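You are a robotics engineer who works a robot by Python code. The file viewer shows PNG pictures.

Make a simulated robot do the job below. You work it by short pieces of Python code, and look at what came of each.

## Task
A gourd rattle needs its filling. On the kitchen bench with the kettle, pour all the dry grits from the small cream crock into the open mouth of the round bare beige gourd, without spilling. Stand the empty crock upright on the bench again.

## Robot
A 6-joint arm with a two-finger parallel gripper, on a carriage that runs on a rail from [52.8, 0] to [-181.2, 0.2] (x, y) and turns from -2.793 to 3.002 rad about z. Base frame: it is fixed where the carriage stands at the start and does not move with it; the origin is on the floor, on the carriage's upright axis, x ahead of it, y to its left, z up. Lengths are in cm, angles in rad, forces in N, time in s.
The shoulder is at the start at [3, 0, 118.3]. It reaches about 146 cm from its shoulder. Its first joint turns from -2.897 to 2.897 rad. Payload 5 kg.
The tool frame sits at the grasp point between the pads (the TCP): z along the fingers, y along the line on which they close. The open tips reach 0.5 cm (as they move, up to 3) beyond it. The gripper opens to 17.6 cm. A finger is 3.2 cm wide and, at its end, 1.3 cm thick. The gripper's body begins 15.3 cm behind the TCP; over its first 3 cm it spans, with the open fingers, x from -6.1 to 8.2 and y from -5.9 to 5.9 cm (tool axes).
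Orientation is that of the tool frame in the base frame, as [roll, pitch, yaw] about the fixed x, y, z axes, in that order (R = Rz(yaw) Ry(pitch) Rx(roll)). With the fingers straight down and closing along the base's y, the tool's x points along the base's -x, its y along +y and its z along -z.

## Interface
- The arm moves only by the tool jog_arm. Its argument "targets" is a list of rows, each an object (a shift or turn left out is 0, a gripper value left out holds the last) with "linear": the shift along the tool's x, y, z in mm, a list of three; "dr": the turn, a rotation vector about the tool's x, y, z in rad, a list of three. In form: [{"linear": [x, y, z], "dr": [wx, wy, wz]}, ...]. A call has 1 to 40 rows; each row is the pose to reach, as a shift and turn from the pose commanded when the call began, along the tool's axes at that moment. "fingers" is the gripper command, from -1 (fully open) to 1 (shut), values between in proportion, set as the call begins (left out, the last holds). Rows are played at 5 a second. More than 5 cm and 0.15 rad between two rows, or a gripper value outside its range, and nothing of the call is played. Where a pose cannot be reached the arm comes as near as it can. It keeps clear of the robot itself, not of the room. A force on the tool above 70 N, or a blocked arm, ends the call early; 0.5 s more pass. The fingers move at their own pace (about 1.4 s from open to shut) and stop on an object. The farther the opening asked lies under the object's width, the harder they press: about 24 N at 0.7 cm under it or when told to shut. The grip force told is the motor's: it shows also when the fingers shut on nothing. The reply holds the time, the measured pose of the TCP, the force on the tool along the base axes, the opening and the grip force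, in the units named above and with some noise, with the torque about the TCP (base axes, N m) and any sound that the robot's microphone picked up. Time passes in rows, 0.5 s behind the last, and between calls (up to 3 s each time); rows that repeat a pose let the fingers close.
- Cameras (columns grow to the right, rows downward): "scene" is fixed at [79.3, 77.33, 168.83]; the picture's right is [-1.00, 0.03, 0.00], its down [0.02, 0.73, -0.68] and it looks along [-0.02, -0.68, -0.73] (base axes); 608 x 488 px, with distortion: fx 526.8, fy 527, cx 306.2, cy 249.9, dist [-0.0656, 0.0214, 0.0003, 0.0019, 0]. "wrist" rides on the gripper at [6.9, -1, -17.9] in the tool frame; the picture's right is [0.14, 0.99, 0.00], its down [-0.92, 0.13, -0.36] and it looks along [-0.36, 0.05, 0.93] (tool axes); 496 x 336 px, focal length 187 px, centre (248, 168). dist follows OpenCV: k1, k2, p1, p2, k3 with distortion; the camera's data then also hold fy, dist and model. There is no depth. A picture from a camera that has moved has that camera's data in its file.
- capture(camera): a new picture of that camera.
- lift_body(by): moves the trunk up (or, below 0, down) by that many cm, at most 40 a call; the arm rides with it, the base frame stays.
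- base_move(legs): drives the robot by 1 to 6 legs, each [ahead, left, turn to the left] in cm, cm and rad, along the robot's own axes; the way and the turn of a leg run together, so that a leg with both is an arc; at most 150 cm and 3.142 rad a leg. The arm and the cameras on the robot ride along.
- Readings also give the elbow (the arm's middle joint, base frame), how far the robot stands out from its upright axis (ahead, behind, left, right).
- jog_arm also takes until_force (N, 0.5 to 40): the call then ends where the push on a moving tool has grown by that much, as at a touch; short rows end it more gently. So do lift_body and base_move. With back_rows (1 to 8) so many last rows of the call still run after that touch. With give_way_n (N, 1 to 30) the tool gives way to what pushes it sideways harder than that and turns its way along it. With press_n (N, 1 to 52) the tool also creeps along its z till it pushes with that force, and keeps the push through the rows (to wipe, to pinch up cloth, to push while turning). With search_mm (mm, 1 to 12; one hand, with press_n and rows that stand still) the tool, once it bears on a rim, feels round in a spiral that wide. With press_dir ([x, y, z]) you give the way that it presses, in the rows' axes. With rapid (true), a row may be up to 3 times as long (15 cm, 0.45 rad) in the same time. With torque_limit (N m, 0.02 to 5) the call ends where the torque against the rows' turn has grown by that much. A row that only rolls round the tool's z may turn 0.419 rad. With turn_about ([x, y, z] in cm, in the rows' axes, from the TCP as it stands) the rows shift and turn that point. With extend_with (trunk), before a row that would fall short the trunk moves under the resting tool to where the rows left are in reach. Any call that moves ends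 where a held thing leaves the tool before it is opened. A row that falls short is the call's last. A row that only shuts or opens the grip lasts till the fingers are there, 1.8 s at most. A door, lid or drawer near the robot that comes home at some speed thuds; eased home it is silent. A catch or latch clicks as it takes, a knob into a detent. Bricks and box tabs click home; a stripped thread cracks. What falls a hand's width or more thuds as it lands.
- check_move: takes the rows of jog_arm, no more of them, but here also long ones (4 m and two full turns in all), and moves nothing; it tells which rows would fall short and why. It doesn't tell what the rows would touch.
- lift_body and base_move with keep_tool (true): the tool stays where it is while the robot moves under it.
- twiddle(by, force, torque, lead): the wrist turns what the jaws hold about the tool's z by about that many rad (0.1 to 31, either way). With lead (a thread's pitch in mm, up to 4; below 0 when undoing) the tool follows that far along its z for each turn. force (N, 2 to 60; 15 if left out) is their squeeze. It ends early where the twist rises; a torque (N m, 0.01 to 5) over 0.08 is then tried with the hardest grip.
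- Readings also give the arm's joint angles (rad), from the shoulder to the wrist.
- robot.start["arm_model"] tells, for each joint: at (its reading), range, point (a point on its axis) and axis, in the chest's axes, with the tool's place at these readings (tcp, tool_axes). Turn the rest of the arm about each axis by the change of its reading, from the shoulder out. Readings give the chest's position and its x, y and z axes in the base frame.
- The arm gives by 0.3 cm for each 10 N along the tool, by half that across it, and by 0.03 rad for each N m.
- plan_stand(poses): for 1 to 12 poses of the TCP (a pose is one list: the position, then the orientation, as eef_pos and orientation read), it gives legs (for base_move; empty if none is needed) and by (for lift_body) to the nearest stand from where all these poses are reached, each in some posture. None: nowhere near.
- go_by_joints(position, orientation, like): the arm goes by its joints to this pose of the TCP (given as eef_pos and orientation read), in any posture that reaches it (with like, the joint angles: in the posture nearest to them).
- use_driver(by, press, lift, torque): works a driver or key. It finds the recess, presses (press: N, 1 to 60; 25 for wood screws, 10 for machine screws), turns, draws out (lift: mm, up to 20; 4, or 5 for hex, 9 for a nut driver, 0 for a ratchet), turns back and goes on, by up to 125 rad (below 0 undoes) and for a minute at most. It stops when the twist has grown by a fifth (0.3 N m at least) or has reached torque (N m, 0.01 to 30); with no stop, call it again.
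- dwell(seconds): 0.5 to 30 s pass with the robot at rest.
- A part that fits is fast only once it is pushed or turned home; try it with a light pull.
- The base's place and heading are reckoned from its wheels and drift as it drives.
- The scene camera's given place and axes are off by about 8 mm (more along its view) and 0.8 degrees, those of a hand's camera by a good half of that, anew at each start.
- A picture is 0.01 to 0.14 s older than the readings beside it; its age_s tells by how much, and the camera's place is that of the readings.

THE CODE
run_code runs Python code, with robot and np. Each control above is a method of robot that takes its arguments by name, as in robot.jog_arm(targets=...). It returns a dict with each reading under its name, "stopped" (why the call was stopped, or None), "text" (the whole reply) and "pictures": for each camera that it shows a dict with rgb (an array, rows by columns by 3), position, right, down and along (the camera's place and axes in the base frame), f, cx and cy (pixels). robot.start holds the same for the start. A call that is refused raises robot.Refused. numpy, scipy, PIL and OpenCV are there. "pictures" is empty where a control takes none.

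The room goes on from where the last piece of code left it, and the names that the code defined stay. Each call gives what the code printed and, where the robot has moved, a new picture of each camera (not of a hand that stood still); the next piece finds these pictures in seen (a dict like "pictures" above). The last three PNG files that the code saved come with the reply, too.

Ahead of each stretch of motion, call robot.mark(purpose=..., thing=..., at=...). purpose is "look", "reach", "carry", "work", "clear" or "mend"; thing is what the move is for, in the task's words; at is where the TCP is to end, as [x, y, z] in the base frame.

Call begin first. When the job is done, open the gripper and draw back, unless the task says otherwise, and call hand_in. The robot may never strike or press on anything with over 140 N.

Request:
begin()

```text
The code runs in /workdir/runs/start0.
time_s: 0.0
eef_pos: [66.52, 15.51, 128.28]
orientation: [3.141, -0.001, -3.141]
ft_force: [0.4, -0.1, 0.2]
moment: [-0.02, -0.01, 0.03]
width: 17.61
grasp_force: 0.1
joint angles: [-0.239, 0.272, 0.0, 1.787, 0.0, 1.082, 0.239]
elbow: [24.17, 5.16, 179.83]
trunk travel left (down, up): [-15.0, 20.0]
robot x, y, heading: [0.09, 0.03, 0.002]
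stands out: [75.8, 204.2, 34.1, 24.7]
chest position: [-0.03, 0.0, 118.23]
chest axes: [[1.0, 0.0, 0.0], [0.0, 1.0, 0.0], [0.0, 0.0, 1.0]]
at 0 s; pictures: scene, wrist
```

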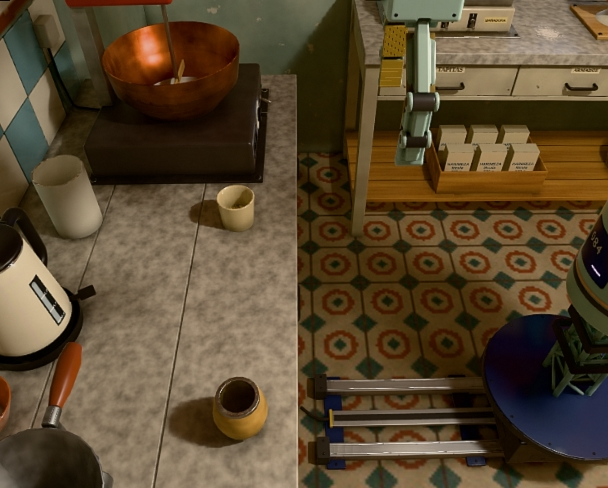

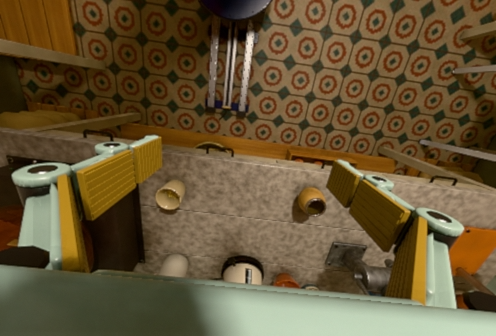

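```python
from PIL import Image
import cv2, json
s=robot.start
print({k:(v if k not in('pictures',) else None) for k,v in s.items()})
for c,p in s['pictures'].items():
    print(c,{k:v for k,v in p.items() if k!='rgb'})
def crop(img,box,sc,name):
    im=Image.fromarray(img).crop(box); im=im.resize((im.width*sc,im.height*sc),Image.BICUBIC); im.save(name)
sc=s['pictures']['scene']['rgb']; wr=s['pictures']['wrist']['rgb']
crop(sc,(0,0,608,488),2,'a.png')
crop(wr,(0,0,496,336),3,'b.png')
```

```text
{'stopped': None, 'text': 'time_s: 0.0\neef_pos: [66.52, 15.51, 128.28]\norientation: [3.141, -0.001, -3.141]\nft_force: [0.4, -0.1, 0.2]\nmoment: [-0.02, -0.01, 0.03]\nwidth: 17.61\ngrasp_force: 0.1\njoint angles: [-0.239, 0.272, 0.0, 1.787, 0.0, 1.082, 0.239]\nelbow: [24.17, 5.16, 179.83]\ntrunk travel left (down, up): [-15.0, 20.0]\nrobot x, y, heading: [0.09, 0.03, 0.002]\nstands out: [75.8, 204.2, 34.1, 24.7]\nchest position: [-0.03, 0.0, 118.23]\nchest axes: [[1.0, 0.0, 0.0], [0.0, 1.0, 0.0], [0.0, 0.0, 1.0]]', 'time_s': 0.0, 'eef_pos': [66.52, 15.51, 128.28], 'orientation': [3.141, -0.001, -3.141], 'ft_force': [0.4, -0.1, 0.2], 'moment': [-0.02, -0.01, 0.03], 'width': 17.61, 'grasp_force': 0.1, 'joint angles': [-0.239, 0.272, 0.0, 1.787, 0.0, 1.082, 0.239], 'elbow': [24.17, 5.16, 179.83], 'trunk travel left (down, up)': [-15.0, 20.0], 'robot x, y, heading': [0.09, 0.03, 0.002], 'stands out': [75.8, 204.2, 34.1, 24.7], 'chest position': [-0.03, 0.0, 118.23], 'chest axes': [[1.0, 0.0, 0.0], [0.0, 1.0, 0.0], [0.0, 0.0, 1.0]], 'pictures': None, 'arm_model': {'at': [-0.23963, 0.27227, 0.0, 1.78669, 0.0, 1.08263, 0.23963], 'range': [[-2.86234, 2.86234], [-1.46608, 2.05949], [0.0, 0.0], [0.03491, 2.56563], [-2.86234, 2.86234], [-2.00713, 2.00713], [-3.00197, 3.00197]], 'point':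 [[3.0, 0.0, -17.8], [3.0, 0.0, 0.0], [8.09, 1.24, 18.77], [24.18, 5.18, 61.36], [39.15, 8.83, 58.27], [66.59, 15.54, 43.26], [66.59, 15.54, 36.26]], 'axis': [[0.0, 0.0, -1.0], [-0.2374, 0.9714, 0.0], [0.0, 0.0, 0.0], [-0.2374, 0.9714, 0.0], [0.8579, 0.2097, -0.4691], [-0.2374, 0.9714, 0.0], [-0.0001, 0.0, -1.0]], 'slides': [False, False, False, False, False, False, False], 'tcp': [66.59, 15.54, 9.96], 'tool_axes': [[-1.0, -0.0001, 0.0001], [-0.0001, 1.0, 0.0], [-0.0001, 0.0, -1.0]]}}
scene {'position': array([ 79.3 ,  77.33, 168.83]), 'right': array([-0.9997,  0.026 ,  0.    ]), 'down': array([ 0.0191,  0.7331, -0.6798]), 'along': array([-0.0177, -0.6796, -0.7334]), 'f': 526.8, 'cx': 306.2, 'cy': 249.9, 'fy': 527.0, 'dist': array([-0.0656,  0.0214,  0.0003,  0.0019,  0.    ]), 'model': 'radial', 'age_s': 0.045}
wrist {'position': array([ 59.54,  14.64, 146.12]), 'right': array([-1.375e-01,  9.905e-01, -7.000e-04]), 'down': array([0.9237, 0.1285, 0.361 ]), 'along': array([ 0.3577,  0.049 , -0.9325]), 'f': 186.7, 'cx': 248.0, 'cy': 168.0, 'age_s': 0.047}
at 0 s; pictures: a.png, b.png
```

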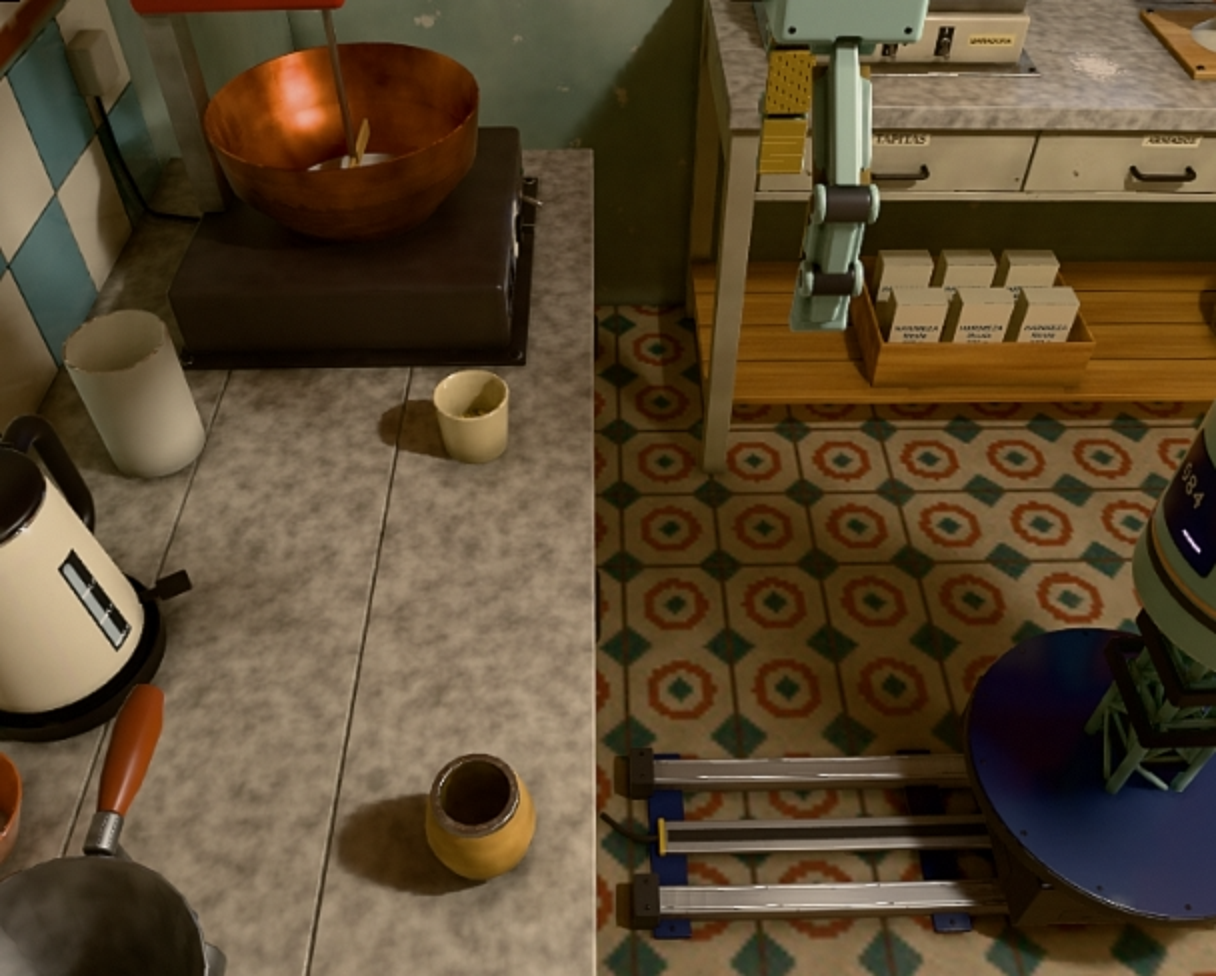

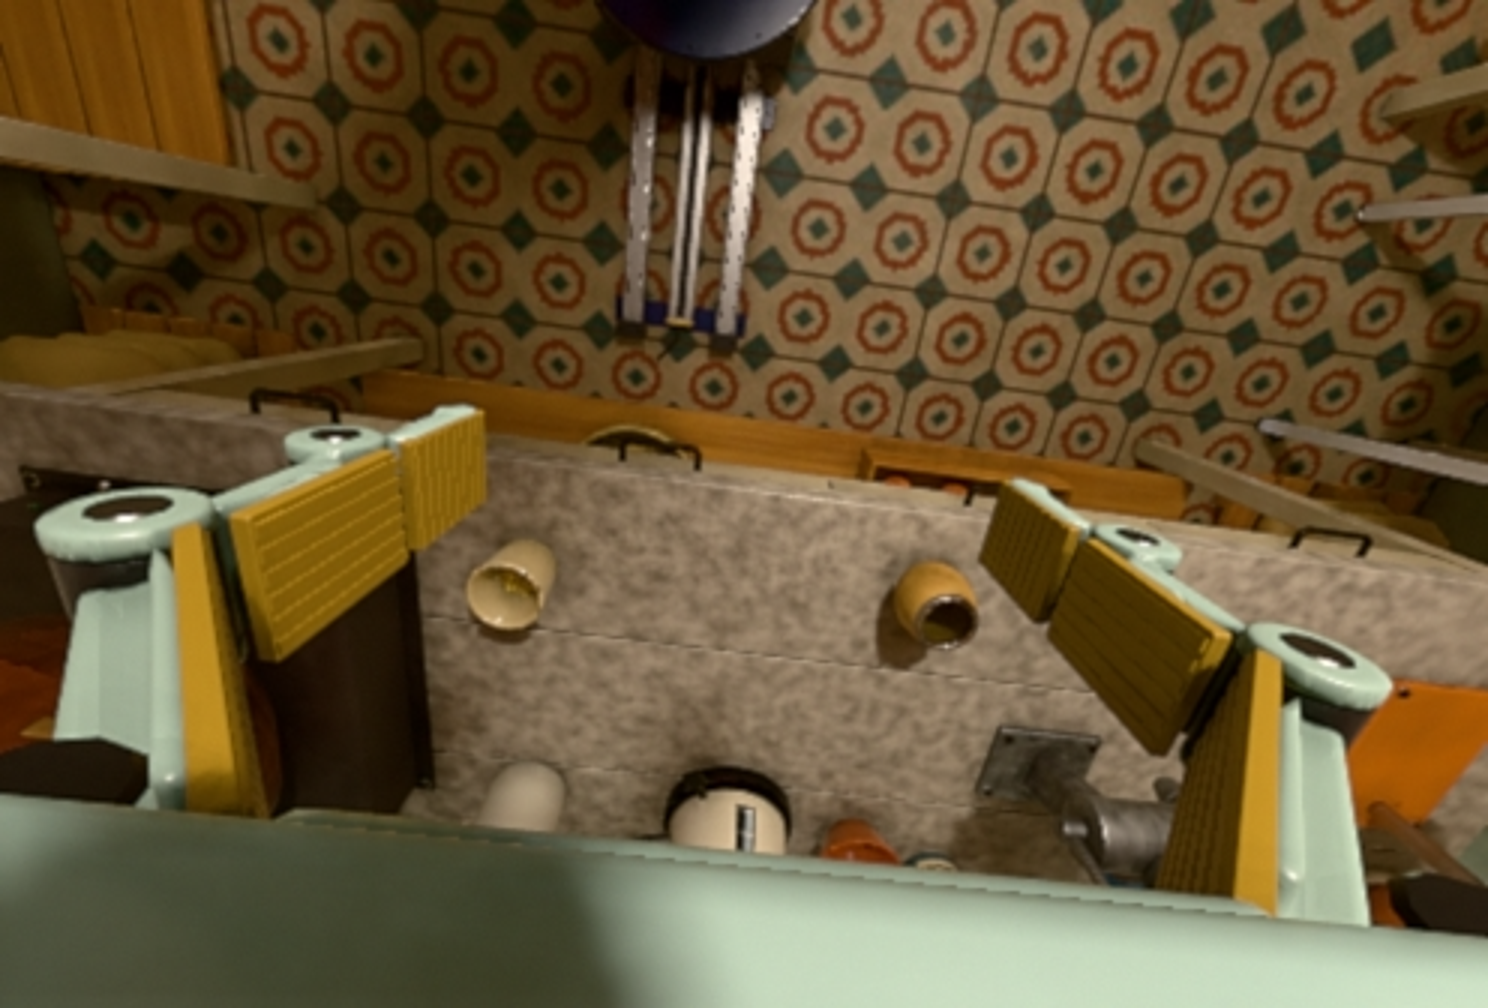

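```python
def zoom(img,box,sc,name=None,grid=10):
    from PIL import ImageDraw
    im=Image.fromarray(img).crop(box); im=im.resize((im.width*sc,im.height*sc),Image.BICUBIC)
    d=ImageDraw.Draw(im)
    for u in range((box[0]//grid+1)*grid,box[2],grid):
        x=(u-box[0]+0.5)*sc; d.line([(x,0),(x,6)],fill=(0,255,255)); d.text((x+2,6),str(u),fill=(0,255,255))
    for v in range((box[1]//grid+1)*grid,box[3],grid):
        y=(v-box[1]+0.5)*sc; d.line([(0,y),(6,y)],fill=(0,255,255)); d.text((8,y-4),str(v),fill=(0,255,255))
    if name: im.save(name)
    return im
def side(ims,name):
    W=sum(i.width for i in ims); H=max(i.height for i in ims)
    o=Image.new('RGB',(W,H)); x=0
    for i in ims: o.paste(i,(x,0)); x+=i.width
    o.save(name)
def avgcap(c,n=6):
    ps=[robot.capture(camera=c)['pictures'][c] for _ in range(n)]
    p=dict(ps[-1]); p['rgb']=np.clip(np.mean([q['rgb'].astype(float) for q in ps],0),0,255).astype(np.uint8)
    p['position']=np.mean([q['position'] for q in ps],0)
    return p
S0=avgcap('scene'); W0=avgcap('wrist')
side([zoom(S0['rgb'],(200,170,270,245),9),zoom(S0['rgb'],(200,368,280,448),9)],'a.png')
side([zoom(W0['rgb'],(145,170,195,220),13),zoom(W0['rgb'],(286,178,336,228),13)],'b.png')
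print({k:v for k,v in W0.items() if k!='rgb'})
```

```text
{'position': array([ 59.54,  14.64, 146.12]), 'right': array([-1.375e-01,  9.905e-01, -7.000e-04]), 'down': array([0.9237, 0.1285, 0.361 ]), 'along': array([ 0.3577,  0.049 , -0.9325]), 'f': 186.7, 'cx': 248.0, 'cy': 168.0, 'age_s': 0.047}
at 0 s; pictures: a.png, b.png
```

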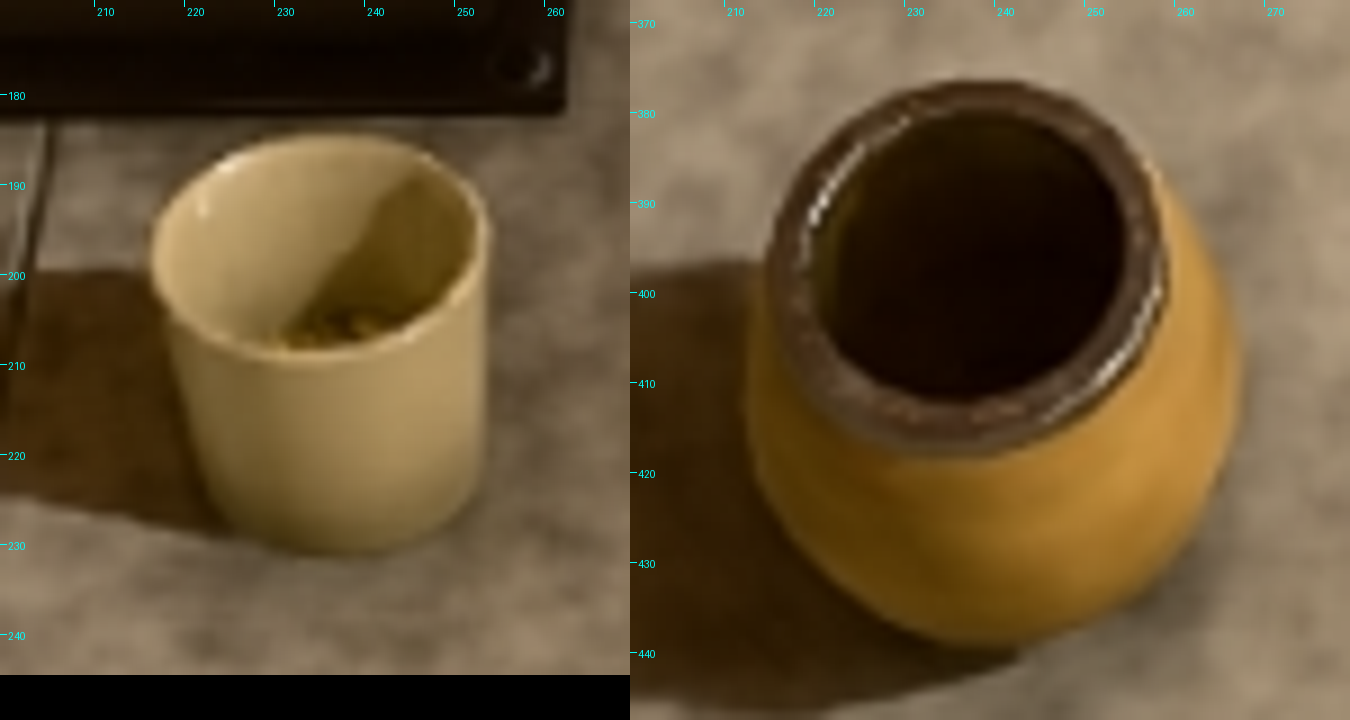

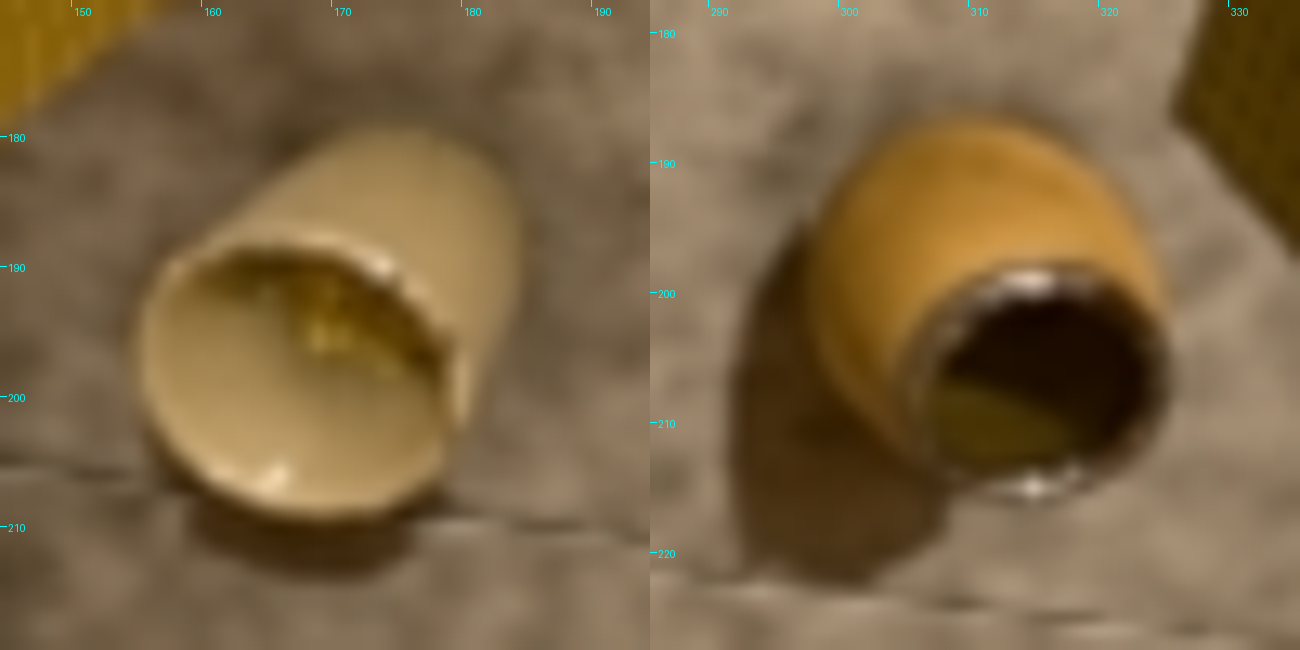

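```python
def ray(p,u,v):
    fy=p.get('fy',p['f'])
    if 'dist' in p and p['dist'] is not None:
        K=np.array([[p['f'],0,p['cx']],[0,fy,p['cy']],[0,0,1.]])
        x,y=cv2.undistortPoints(np.array([[[u,v]]],float),K,np.array(p['dist'],float))[0,0]
    else: x,y=(u-p['cx'])/p['f'],(v-p['cy'])/fy
    d=x*np.array(p['right'])+y*np.array(p['down'])+np.array(p['along'])
    return np.array(p['position'],float),d/np.linalg.norm(d)
def proj(p,P):
    P=np.atleast_2d(P)-np.array(p['position'])
    X=np.stack([P@np.array(p['right']),P@np.array(p['down']),P@np.array(p['along'])],1)
    fy=p.get('fy',p['f'])
    K=np.array([[p['f'],0,p['cx']],[0,fy,p['cy']],[0,0,1.]])
    dist=np.array(p['dist'],float) if 'dist' in p else np.zeros(5)
    return cv2.projectPoints(X.reshape(-1,1,3),np.zeros(3),np.zeros(3),K,dist)[0].reshape(-1,2)
def tri(rs):
    A=np.zeros((3,3));b=np.zeros(3)
    for o,d in rs:
        M=np.eye(3)-np.outer(d,d);A+=M;b+=M@o
    P=np.linalg.solve(A,b)
    return P,[np.linalg.norm(np.cross(P-o,d)) for o,d in rs]
def onz(p,u,v,z):
    o,d=ray(p,u,v); return o+d*(z-o[2])/d[2]
print('crock rim',tri([ray(S0,235,197.2),ray(W0,167.7,198.2)]))
print('gourd rim',tri([ray(S0,236.8,397.3),ray(W0,315,207)]))
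for z in (88,90,92,94,96,98):
    print(z,'crock',onz(S0,216.2,198,z).round(1),onz(S0,253.8,195.5,z).round(1),'g',onz(S0,214.3,398,z).round(1),onz(S0,259.2,396,z).round(1))
for z in (84,86,88,90):
    print(z,'edge',onz(S0,297,100,z).round(1),onz(S0,297.5,480,z).round(1),onz(W0,170,152,z).round(1),onz(W0,320,170,z).round(1))
    print('   crock base near', onz(S0,238,231,z).round(1), onz(W0,177,179.5,z).round(1),'plate corner',onz(S0,262.5,182,z).round(1))
```

```text
crock rim (array([92.08087477, -5.83045814, 95.78472346]), [np.float64(0.07360960234546522), np.float64(0.07360960234546123)])
gourd rim (array([88.78716674, 39.81899025, 96.0753622 ]), [np.float64(0.014459204496669906), np.float64(0.01445920449667479)])
88 crock [ 97.7 -14.5  88. ] [ 89.  -15.1  88. ] g [93.6 35.7 88. ] [86.1 35.5 88. ]
90 crock [ 97.3 -12.2  90. ] [ 88.8 -12.8  90. ] g [93.2 36.7 90. ] [85.9 36.5 90. ]
92 crock [96.8 -9.9 92. ] [ 88.6 -10.5  92. ] g [92.9 37.8 92. ] [85.8 37.6 92. ]
94 crock [96.4 -7.6 94. ] [88.3 -8.2 94. ] g [92.5 38.8 94. ] [85.6 38.6 94. ]
96 crock [95.9 -5.4 96. ] [88.1 -5.9 96. ] g [92.2 39.8 96. ] [85.4 39.6 96. ]
98 crock [95.4 -3.1 98. ] [87.8 -3.6 98. ] g [91.8 40.9 98. ] [85.2 40.7 98. ]
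84 edge [ 78.4 -62.7  84. ] [79.9 48.1 84. ] [81.2 -9.6 84. ] [80.6 43.6 84. ]
   crock base near [92.6 -7.5 84. ] [91.4 -7.2 84. ] plate corner [ 87.6 -24.7  84. ]
86 edge [ 78.5 -59.4  86. ] [79.9 48.8 86. ] [80.5 -8.8 86. ] [79.9 42.6 86. ]
   crock base near [92.3 -5.5 86. ] [90.4 -6.5 86. ] plate corner [ 87.4 -22.3  86. ]
88 edge [ 78.5 -56.1  88. ] [79.9 49.5 88. ] [79.8 -8.  88. ] [79.2 41.7 88. ]
   crock base near [92.  -3.5 88. ] [89.4 -5.8 88. ] plate corner [ 87.2 -19.9  88. ]
90 edge [ 78.5 -52.8  90. ] [79.9 50.2 90. ] [79.1 -7.3 90. ] [78.5 40.8 90. ]
   crock base near [91.7 -1.5 90. ] [88.3 -5.1 90. ] plate corner [ 87.  -17.5  90. ]
at 0 s; pictures: none, as the robot has not moved
```

```python
from scipy.spatial.transform import Rotation as Rot
from scipy.optimize import least_squares
from PIL import ImageDraw
def circ(c,r,n=90,R=np.eye(3)):
    a=np.linspace(0,2*np.pi,n); return np.array(c)+(R@np.stack([r*np.cos(a),r*np.sin(a),0*a])).T
def over(p,box,sc,curves):
    im=zoom(p['rgb'],box,sc); d=ImageDraw.Draw(im)
    for C in curves:
        uv=proj(p,C); xy=(uv-np.array(box[:2])+0.5)*sc
        for x,y in xy: d.ellipse([x-1,y-1,x+1,y+1],fill=(255,0,255))
    return im
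cv_=[circ([92.08,-5.83,95.8],3.93),circ([92.08,-5.83,88.3],3.5)]
gv_=[circ([88.79,39.82,96.07],3.4),circ([88.79,39.82,96.07],2.62)]
side([over(S0,(200,170,270,245),8,cv_),over(W0,(145,170,195,220),12,cv_)],'a.png')
side([over(S0,(200,368,280,448),8,gv_),over(W0,(286,178,336,228),12,gv_)],'b.png')
side([zoom(W0['rgb'],(200,225,430,310),5,grid=20)],'c.png')
zb=88.3
print('grinder plate',[onz(W0,u,v,zb).round(1) for u,v in[(333,242),(367,246),(325,265)]])
print('kettle base',[onz(W0,u,v,zb).round(1) for u,v in[(222,272),(264,272),(243,256)]],[onz(S0,u,v,zb).round(1) for u,v in[(83,320),(10,370)]])
print('jar',onz(W0,176,254,zb).round(1),onz(S0,80,238,zb).round(1))
for z in (100,105,110,115,120): print(z,'handle',onz(S0,74,345,z).round(1),onz(S0,53,418,z).round(1),'hopper',onz(S0,103,470,z).round(1),'W body',onz(W0,357,276,z).round(1))
```

```text
grinder plate [array([108. ,  55. ,  88.3]), array([108. ,  68.9,  88.3]), array([120.1,  55.3,  88.3])]
kettle base [array([130. ,  13.3,  88.3]), array([127.6,  30.9,  88.3]), array([120. ,  20.9,  88.3])] [array([119.8,  19.6,  88.3]), array([130.2,  30.1,  88.3])]
jar [122.7  -6.   88.3] [126.1  -2.1  88.3]
100 handle [114.1  32.7 100. ] [113.9  44.7 100. ] hopper [105.2  52.  100. ] W body [111.2  59.3 100. ]
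105 handle [111.6  35.9 105. ] [111.4  47.  105. ] hopper [103.3  53.8 105. ] W body [105.6  54.5 105. ]
110 handle [109.1  39.1 110. ] [108.9  49.4 110. ] hopper [101.4  55.6 110. ] W body [100.   49.6 110. ]
115 handle [106.5  42.4 115. ] [106.4  51.8 115. ] hopper [ 99.6  57.5 115. ] W body [ 94.4  44.8 115. ]
120 handle [104.   45.6 120. ] [103.9  54.1 120. ] hopper [ 97.7  59.3 120. ] W body [ 88.8  39.9 120. ]
at 0 s; pictures: a.png, b.png, c.png
```

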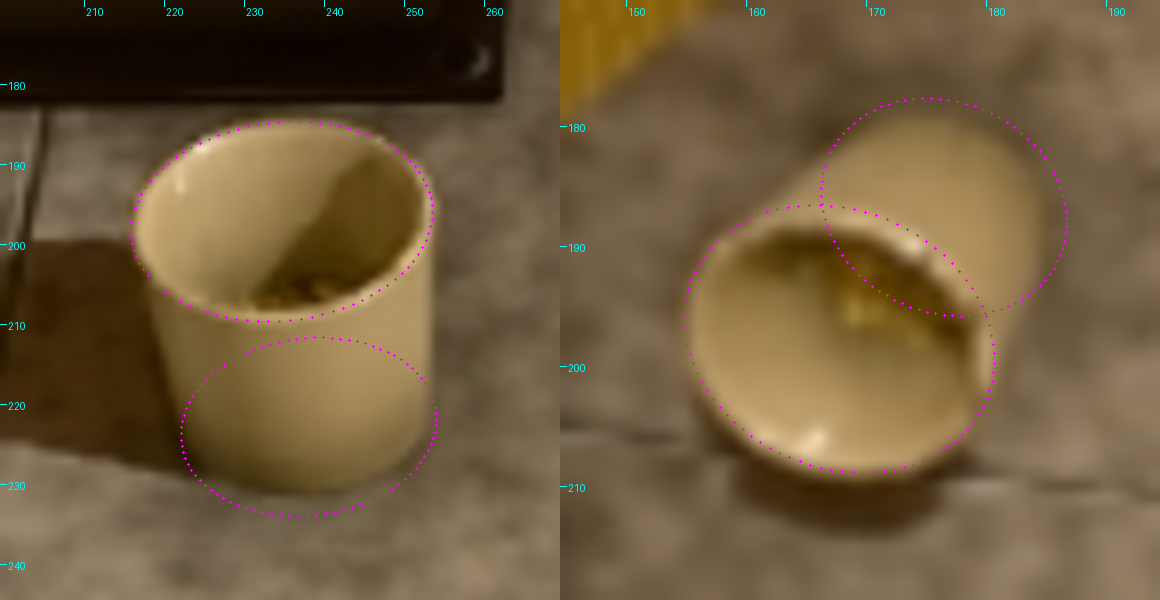

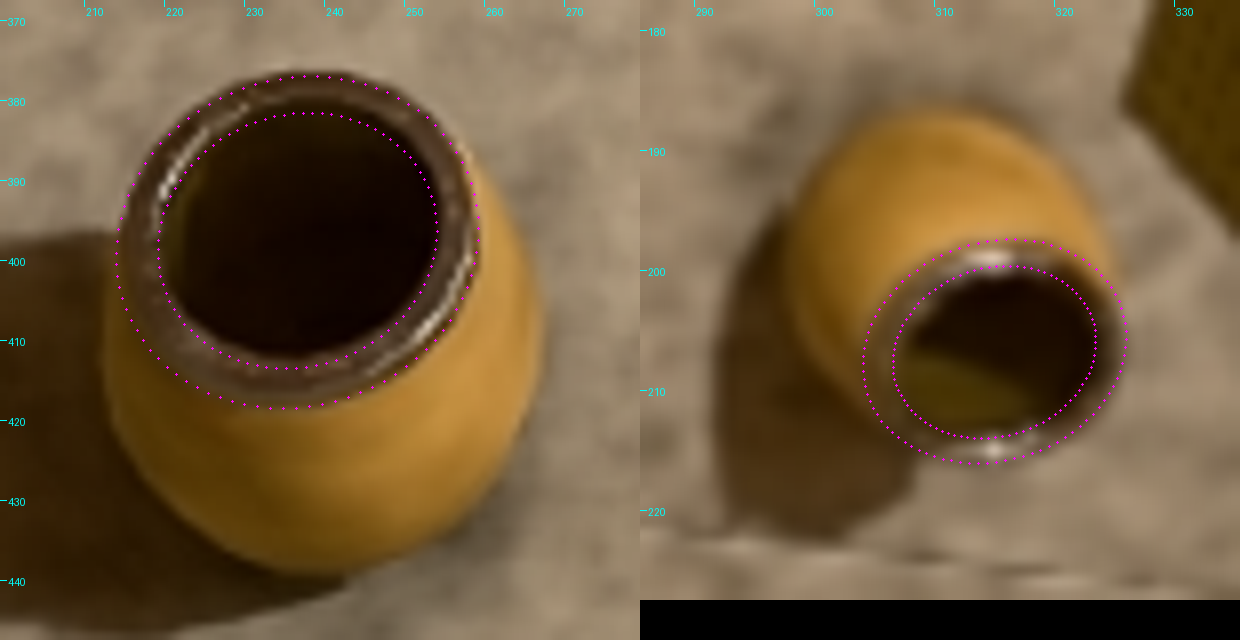

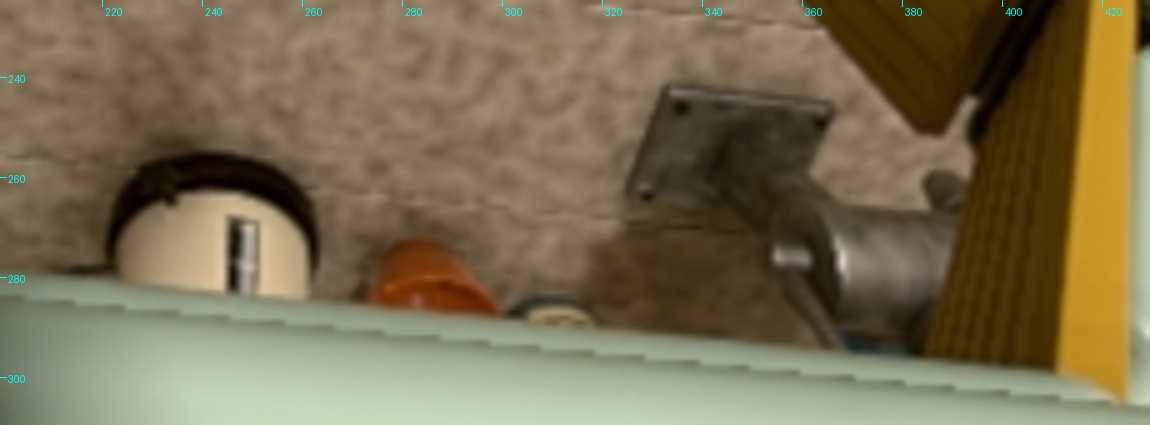

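```python
am=robot.start['arm_model']
Q0=np.array(am['at']); PT=np.array(am['point']); AX=np.array(am['axis']); RG=np.array(am['range'])
T0=np.array(am['tcp']); TA=np.array(am['tool_axes']).T
CH=np.array([0,0,118.3])
def fk(q,full=False):
    R=np.eye(3);t=np.zeros(3);pts=[]
    for i in range(7):
        pts.append(R@PT[i]+t+CH)
        if np.linalg.norm(AX[i])<.5: continue
        Ri=Rot.from_rotvec(AX[i]/np.linalg.norm(AX[i])*(q[i]-Q0[i])).as_matrix()
        t=t+R@(PT[i]-Ri@PT[i]);R=R@Ri
    return (R@T0+t+CH,R@TA,pts) if full else (R@T0+t+CH,R@TA)
IDX=[0,1,3,4,5,6]
def ik(p,R,q):
    q=np.array(q,float)
    def f(x):
        qq=q.copy();qq[IDX]=x;pp,RR=fk(qq)
        return np.r_[pp-p,30*Rot.from_matrix(RR@R.T).as_rotvec()]
    r=least_squares(f,q[IDX]);qq=q.copy();qq[IDX]=r.x
    return qq,np.linalg.norm(r.fun)
def Rtool(psi,el):
    # tool z at azimuth psi, el below horizontal (deg; >90 goes past vertical); tool x (camera side) up/forward
    psi=np.radians(psi);el=np.radians(el)
    h=np.array([np.cos(psi),np.sin(psi),0]);u=np.array([0,0,1.])
    z=h*np.cos(el)-u*np.sin(el);x=h*np.sin(el)+u*np.cos(el)
    return np.stack([x,np.cross(z,x),z],1)
PSI=-70;EL=30
H=np.array([np.cos(np.radians(PSI)),np.sin(np.radians(PSI)),0])
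C=np.array([92.08,-5.83,92.6]);G=np.array([88.79,39.82,96.07])
Rg=Rtool(PSI,EL)
q=Q0.copy();p0,R0=fk(q)
from scipy.spatial.transform import Slerp
sl=Slerp([0,1],Rot.from_matrix([R0,Rg]))
pre=C-Rg[:,2]*12
print(Rot.from_matrix(R0.T@Rg).as_rotvec())
for t in np.linspace(0,1,6):
    q,e=ik(p0+(pre-p0)*t,sl(t).as_matrix(),q);print(round(t,1),q.round(2),round(e,3),fk(q,True)[2][5].round(0))
q,e=ik(C,Rg,q);print('grasp',q.round(2),e,fk(q,True)[2][5].round(0),fk(q,True)[2][3].round(0))
lipT=Rg.T@(H*3.9+np.array([0,0,3.2]))
for th in (30,50,70,90,110,130):
    R=Rtool(PSI,EL+th);lip=G-H*1+[0,0,1+max(0,70-th)*.15];p=lip-R@lipT
    q,e=ik(p,R,q);print(th,p.round(1),q.round(2),round(e,3),fk(q,True)[2][5].round(0),fk(q,True)[2][3].round(0))
```

```text
[ 0.99196175  0.69453271 -1.71792977]
0.0 [-0.24  0.27  0.    1.79  0.    1.08  0.24] 0.0 [ 67.  16. 162.]
0.2 [-0.28  0.44  0.    1.68 -0.19  1.19  0.02] 0.0 [ 74.  20. 155.]
0.4 [-0.32  0.59  0.    1.61 -0.41  1.25 -0.18] 0.0 [ 79.  26. 146.]
0.6 [-0.36  0.71  0.    1.59 -0.66  1.25 -0.36] 0.0 [ 81.  30. 136.]
0.8 [-0.39  0.82  0.    1.63 -0.93  1.2  -0.5 ] 0.0 [ 81.  32. 126.]
1.0 [-0.39  0.92  0.    1.7  -1.26  1.14 -0.58] 0.0 [ 79.  31. 115.]
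grasp [-0.26  1.    0.    1.68 -1.39  1.07 -0.53] 2.1543837379726018e-14 [ 82.  21. 109.] [ 58.  15. 149.]
30 [ 86.7  45.4 102.2] [-0.66  0.97  0.    1.13 -0.52  1.26 -1.04] 0.0 [ 81.  61. 131.] [ 47.  35. 151.]
50 [ 86.8  45.4 101. ] [-0.56  0.91  0.    1.22 -0.2   1.06 -1.26] 0.0 [ 85.  51. 134.] [ 49.  28. 155.]
70 [87.  44.8 99.6] [-0.43  0.89  0.    1.29  0.21  0.96 -1.61] 0.0 [ 89.  39. 132.] [ 52.  22. 156.]
90 [ 87.4  43.8 101. ] [-0.3   0.91  0.    1.31  0.62  1.04 -1.97] 0.0 [ 93.  28. 130.] [ 55.  16. 155.]
110 [ 87.9  42.3 101.8] [-0.19  0.99  0.    1.29  0.93  1.24 -2.22] 0.0 [ 97.  18. 123.] [ 59.  11. 150.]
130 [ 88.5  40.7 102.1] [-0.12  1.11  0.    1.24  1.16  1.48 -2.37] 0.0 [ 99.  11. 114.] [ 63.   7. 143.]
at 0 s; pictures: none, as the robot has not moved
```

```python
cmd={'p':T0+CH,'R':Rot.from_matrix(TA).as_matrix()}
def rows_for(poses):
    return [{'linear':(cmd['R'].T@(p-cmd['p'])*10).tolist(),'dr':Rot.from_matrix(cmd['R'].T@R).as_rotvec().tolist()} for p,R in poses]
def steps(poses):
    P=[(cmd['p'],cmd['R'])]+list(poses)
    return (max(np.linalg.norm(a[0]-b[0]) for a,b in zip(P,P[1:])),max(Rot.from_matrix(a[1].T@b[1]).magnitude() for a,b in zip(P,P[1:])))
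def meas(r): return np.array(r['eef_pos']),Rot.from_euler('xyz',r['orientation']).as_matrix()
def play(poses,**kw):
    r=robot.jog_arm(targets=rows_for(poses),**kw)
    p,R=meas(r)
    if r['stopped'] is None: cmd['p'],cmd['R']=np.array(poses[-1][0],float),poses[-1][1]
    else: cmd['p'],cmd['R']=p,R
    print(r['text']); print('stopped',r['stopped'],'err',(p-poses[-1][0]).round(2),Rot.from_matrix(R@poses[-1][1].T).as_rotvec().round(4))
    return r
def ease(n): 
    t=np.arange(1,n+1)/n; return t*t*(3-2*t)
def line(p1,R1,n,p0=None,R0=None):
    p0=cmd['p'] if p0 is None else p0;R0=cmd['R'] if R0 is None else R0
    sl=Slerp([0,1],Rot.from_matrix([R0,R1]))
    return [(p0+(p1-p0)*t,sl(min(t,1)).as_matrix()) for t in ease(n)]
C=np.array([92.08,-5.83,93.0])
pre=C-Rg[:,2]*11
ps=line(pre,Rg,24);print(steps(ps))
print(robot.check_move(targets=rows_for(ps))['text'])
robot.mark(purpose='reach',thing='small cream crock',at=C.tolist())
r=play(ps,fingers=-0.4)
W1=avgcap('wrist');S1=avgcap('scene');P1=meas(r)
zoom(W1['rgb'],(0,0,496,336),3,'a.png',grid=20)
```

```text
(np.float64(2.442326603333659), 0.1310596548100586)
every row is in reach
time_s: 5.2
eef_pos: [88.88, 3.09, 98.57]
orientation: [3.137, -1.047, -1.22]
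ft_force: [0.5, 0.0, -0.2]
moment: [0.03, 0.0, -0.01]
width: 12.31
grasp_force: 0.1
joint angles: [-0.377, 0.925, 0.0, 1.695, -1.264, 1.138, -0.583]
elbow: [53.75, 19.98, 153.79]
joints allow a turn about the tool's z of: [3.491, -2.443]
trunk travel left (down, up): [-15.0, 20.0]
robot x, y, heading: [0.09, 0.03, 0.002]
stands out: [97.0, 204.2, 35.7, 24.7]
chest position: [-0.02, -0.01, 118.23]
chest axes: [[1.0, 0.0, -0.0001], [0.0, 1.0, 0.0001], [0.0001, -0.0001, 1.0]]
stopped None err [ 0.06 -0.03  0.07] [-0.0006  0.0022 -0.0022]
at 5 s; pictures: scene, wrist, a.png
```

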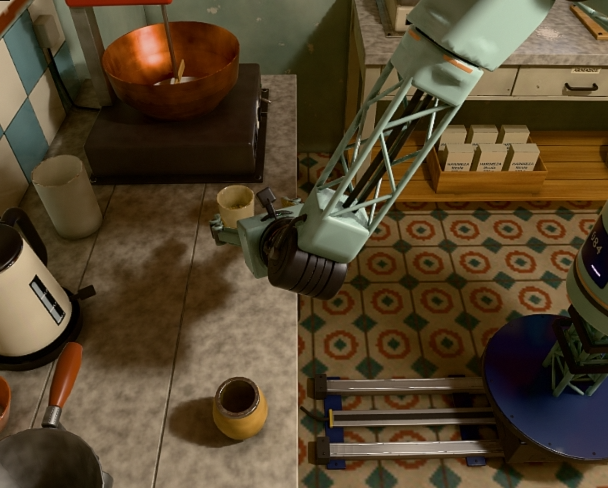

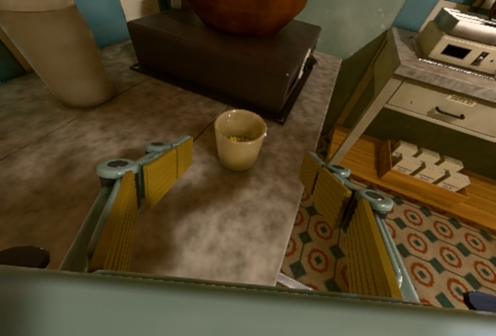

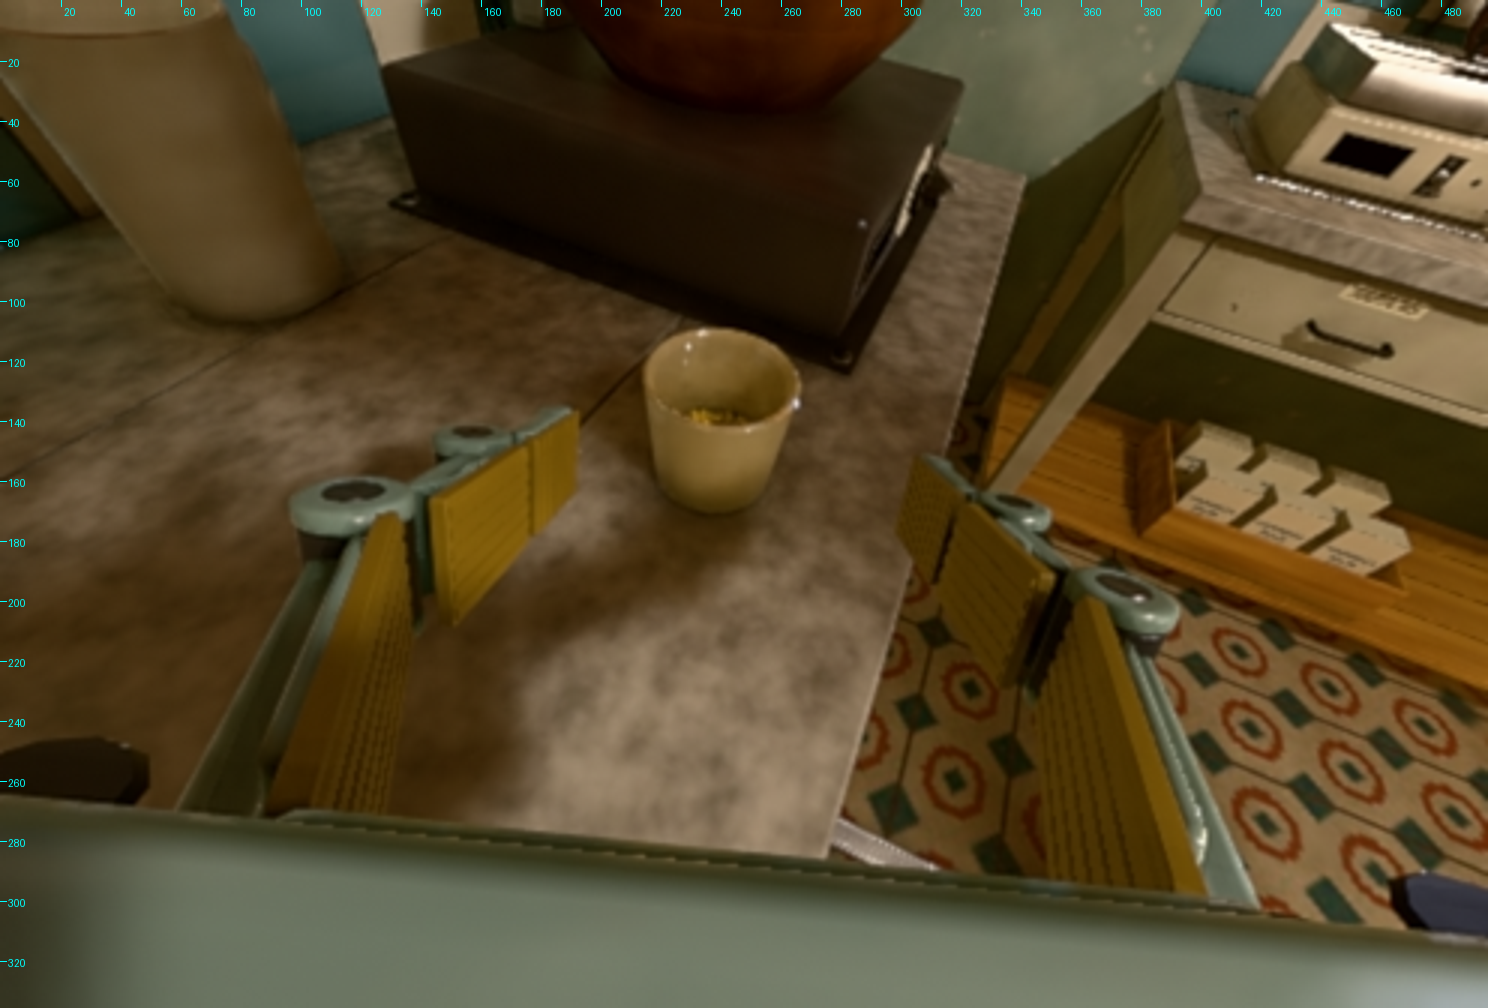

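```python
cv_=[circ([92.08,-5.83,95.8],3.93),circ([92.08,-5.83,88.6],3.1)]
side([over(W1,(200,98,280,180),9,cv_),zoom(W1['rgb'],(200,98,280,180),9)],'a.png')
print('plate corner',tri([ray(S0,262.3,182.3),ray(W1,282.5,124.3)]))
print('bench far corner',tri([ray(S0,296.8,74.5),ray(W1,341.5,58)]))
print('rim',tri([ray(W0,167.7,198.2),ray(W1,240.2,125.8)]),tri([ray(S0,235,197.2),ray(W0,167.7,198.2),ray(W1,240.2,125.8)]))
side([zoom(W1['rgb'],(130,125,210,215),7),zoom(W1['rgb'],(290,140,370,235),7)],'b.png')
# finger pads in the tool frame
p,R=P1
for nm,uv,y in [('L tip top',(192.3,136.5),-6.155),('L tip bot',(191.5,162.5),-6.155),('R tip top',(306,151),6.155),('R tip bot',(298.5,177),6.155),('L pad2 top',(176,148),-6.155),('L pad2 bot',(177,178),-6.155)]:
    o,d=ray(W1,*uv);o=R.T@(o-p);d=R.T@d;print(nm,(o+d*(y-o[1])/d[1]).round(2))
```

```text
plate corner (array([ 87.34993896, -10.03389186,  95.73368253]), [np.float64(0.9430180766308002), np.float64(0.943018076630816)])
bench far corner (array([ 79.77516377, -71.49694917,  87.92778602]), [np.float64(1.456214131050555), np.float64(1.4562141310505847)])
rim (array([93.64438571, -6.65836938, 94.47934412]), [np.float64(0.549941150736505), np.float64(0.549941150736492)]) (array([92.68357997, -5.86517489, 95.62026801]), [np.float64(0.6343801374015925), np.float64(0.38221982755094724), np.float64(0.9901942387505598)])
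L tip top [ 2.03 -6.16  1.5 ]
L tip bot [-0.87 -6.16  1.49]
R tip top [2.01 6.15 1.99]
R tip bot [-1.26  6.16  2.22]
L pad2 top [ 2.08 -6.16 -3.24]
L pad2 bot [-0.7  -6.16 -3.01]
at 5 s; pictures: a.png, b.png
```

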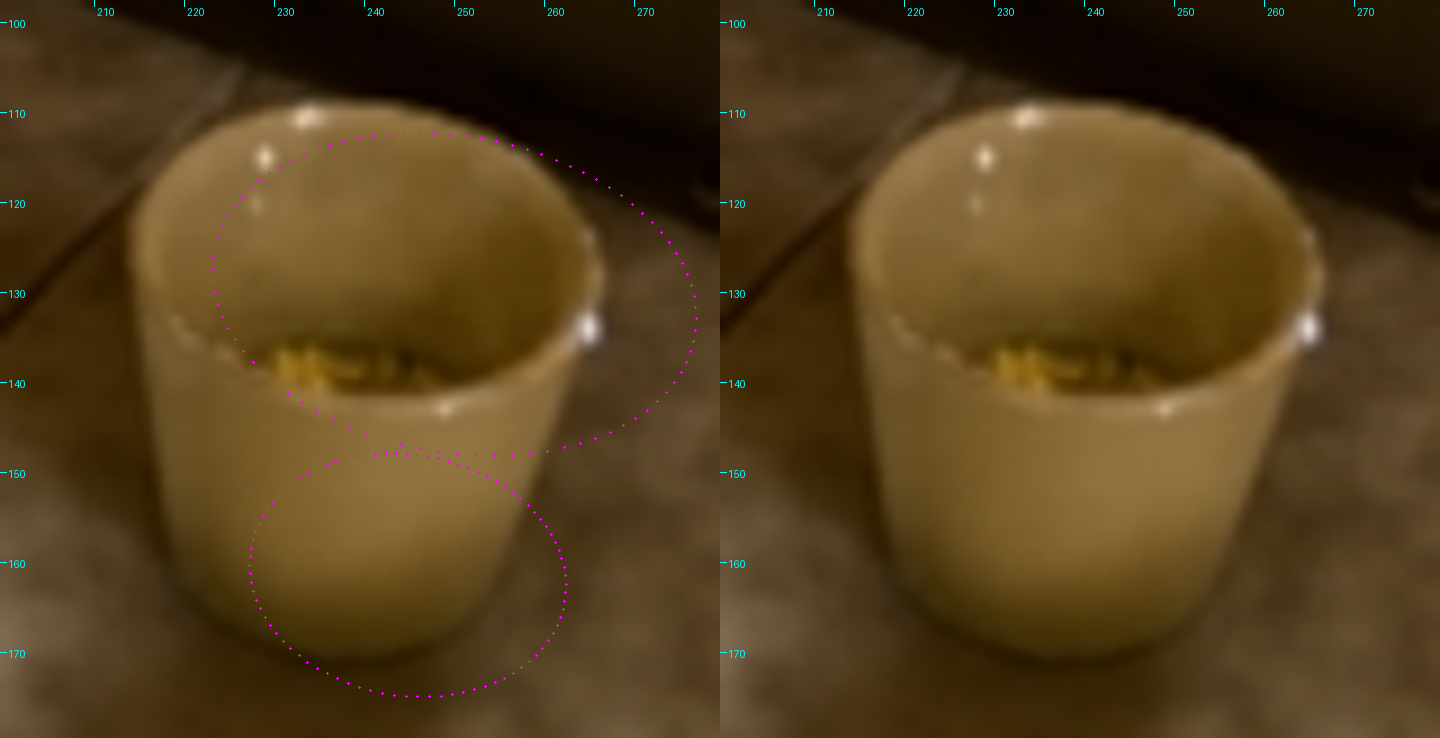

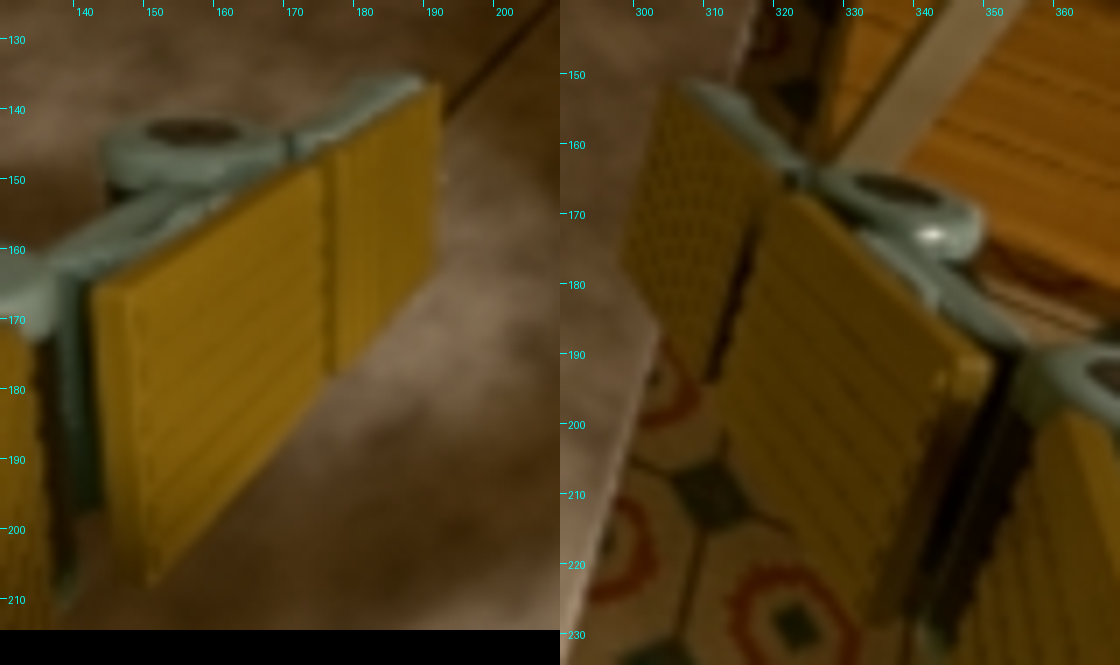

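```python
def rect(p,z,xr,yr,res):
    xs=np.arange(xr[0],xr[1],res);ys=np.arange(yr[0],yr[1],res)
    X,Y=np.meshgrid(xs,ys);P=np.stack([X.ravel(),Y.ravel(),np.full(X.size,z)],1)
    uv=proj(p,P).astype(np.float32)
    dep=(P-p['position'])@np.array(p['along']);uv[dep<1]=-100
    return cv2.remap(p['rgb'],uv[:,0].reshape(X.shape),uv[:,1].reshape(X.shape),cv2.INTER_CUBIC)
ims=[Image.fromarray(rect(p,88.3,(75,130),(-30,55),0.125)) for p in (S0,W0,W1)]
side(ims,'a.png')
ims=[Image.fromarray(rect(p,0,(-20,100),(-110,40),0.3)) for p in (S0,W0,W1)]
side(ims,'b.png')
```

```text
at 5 s; pictures: a.png, b.png
```

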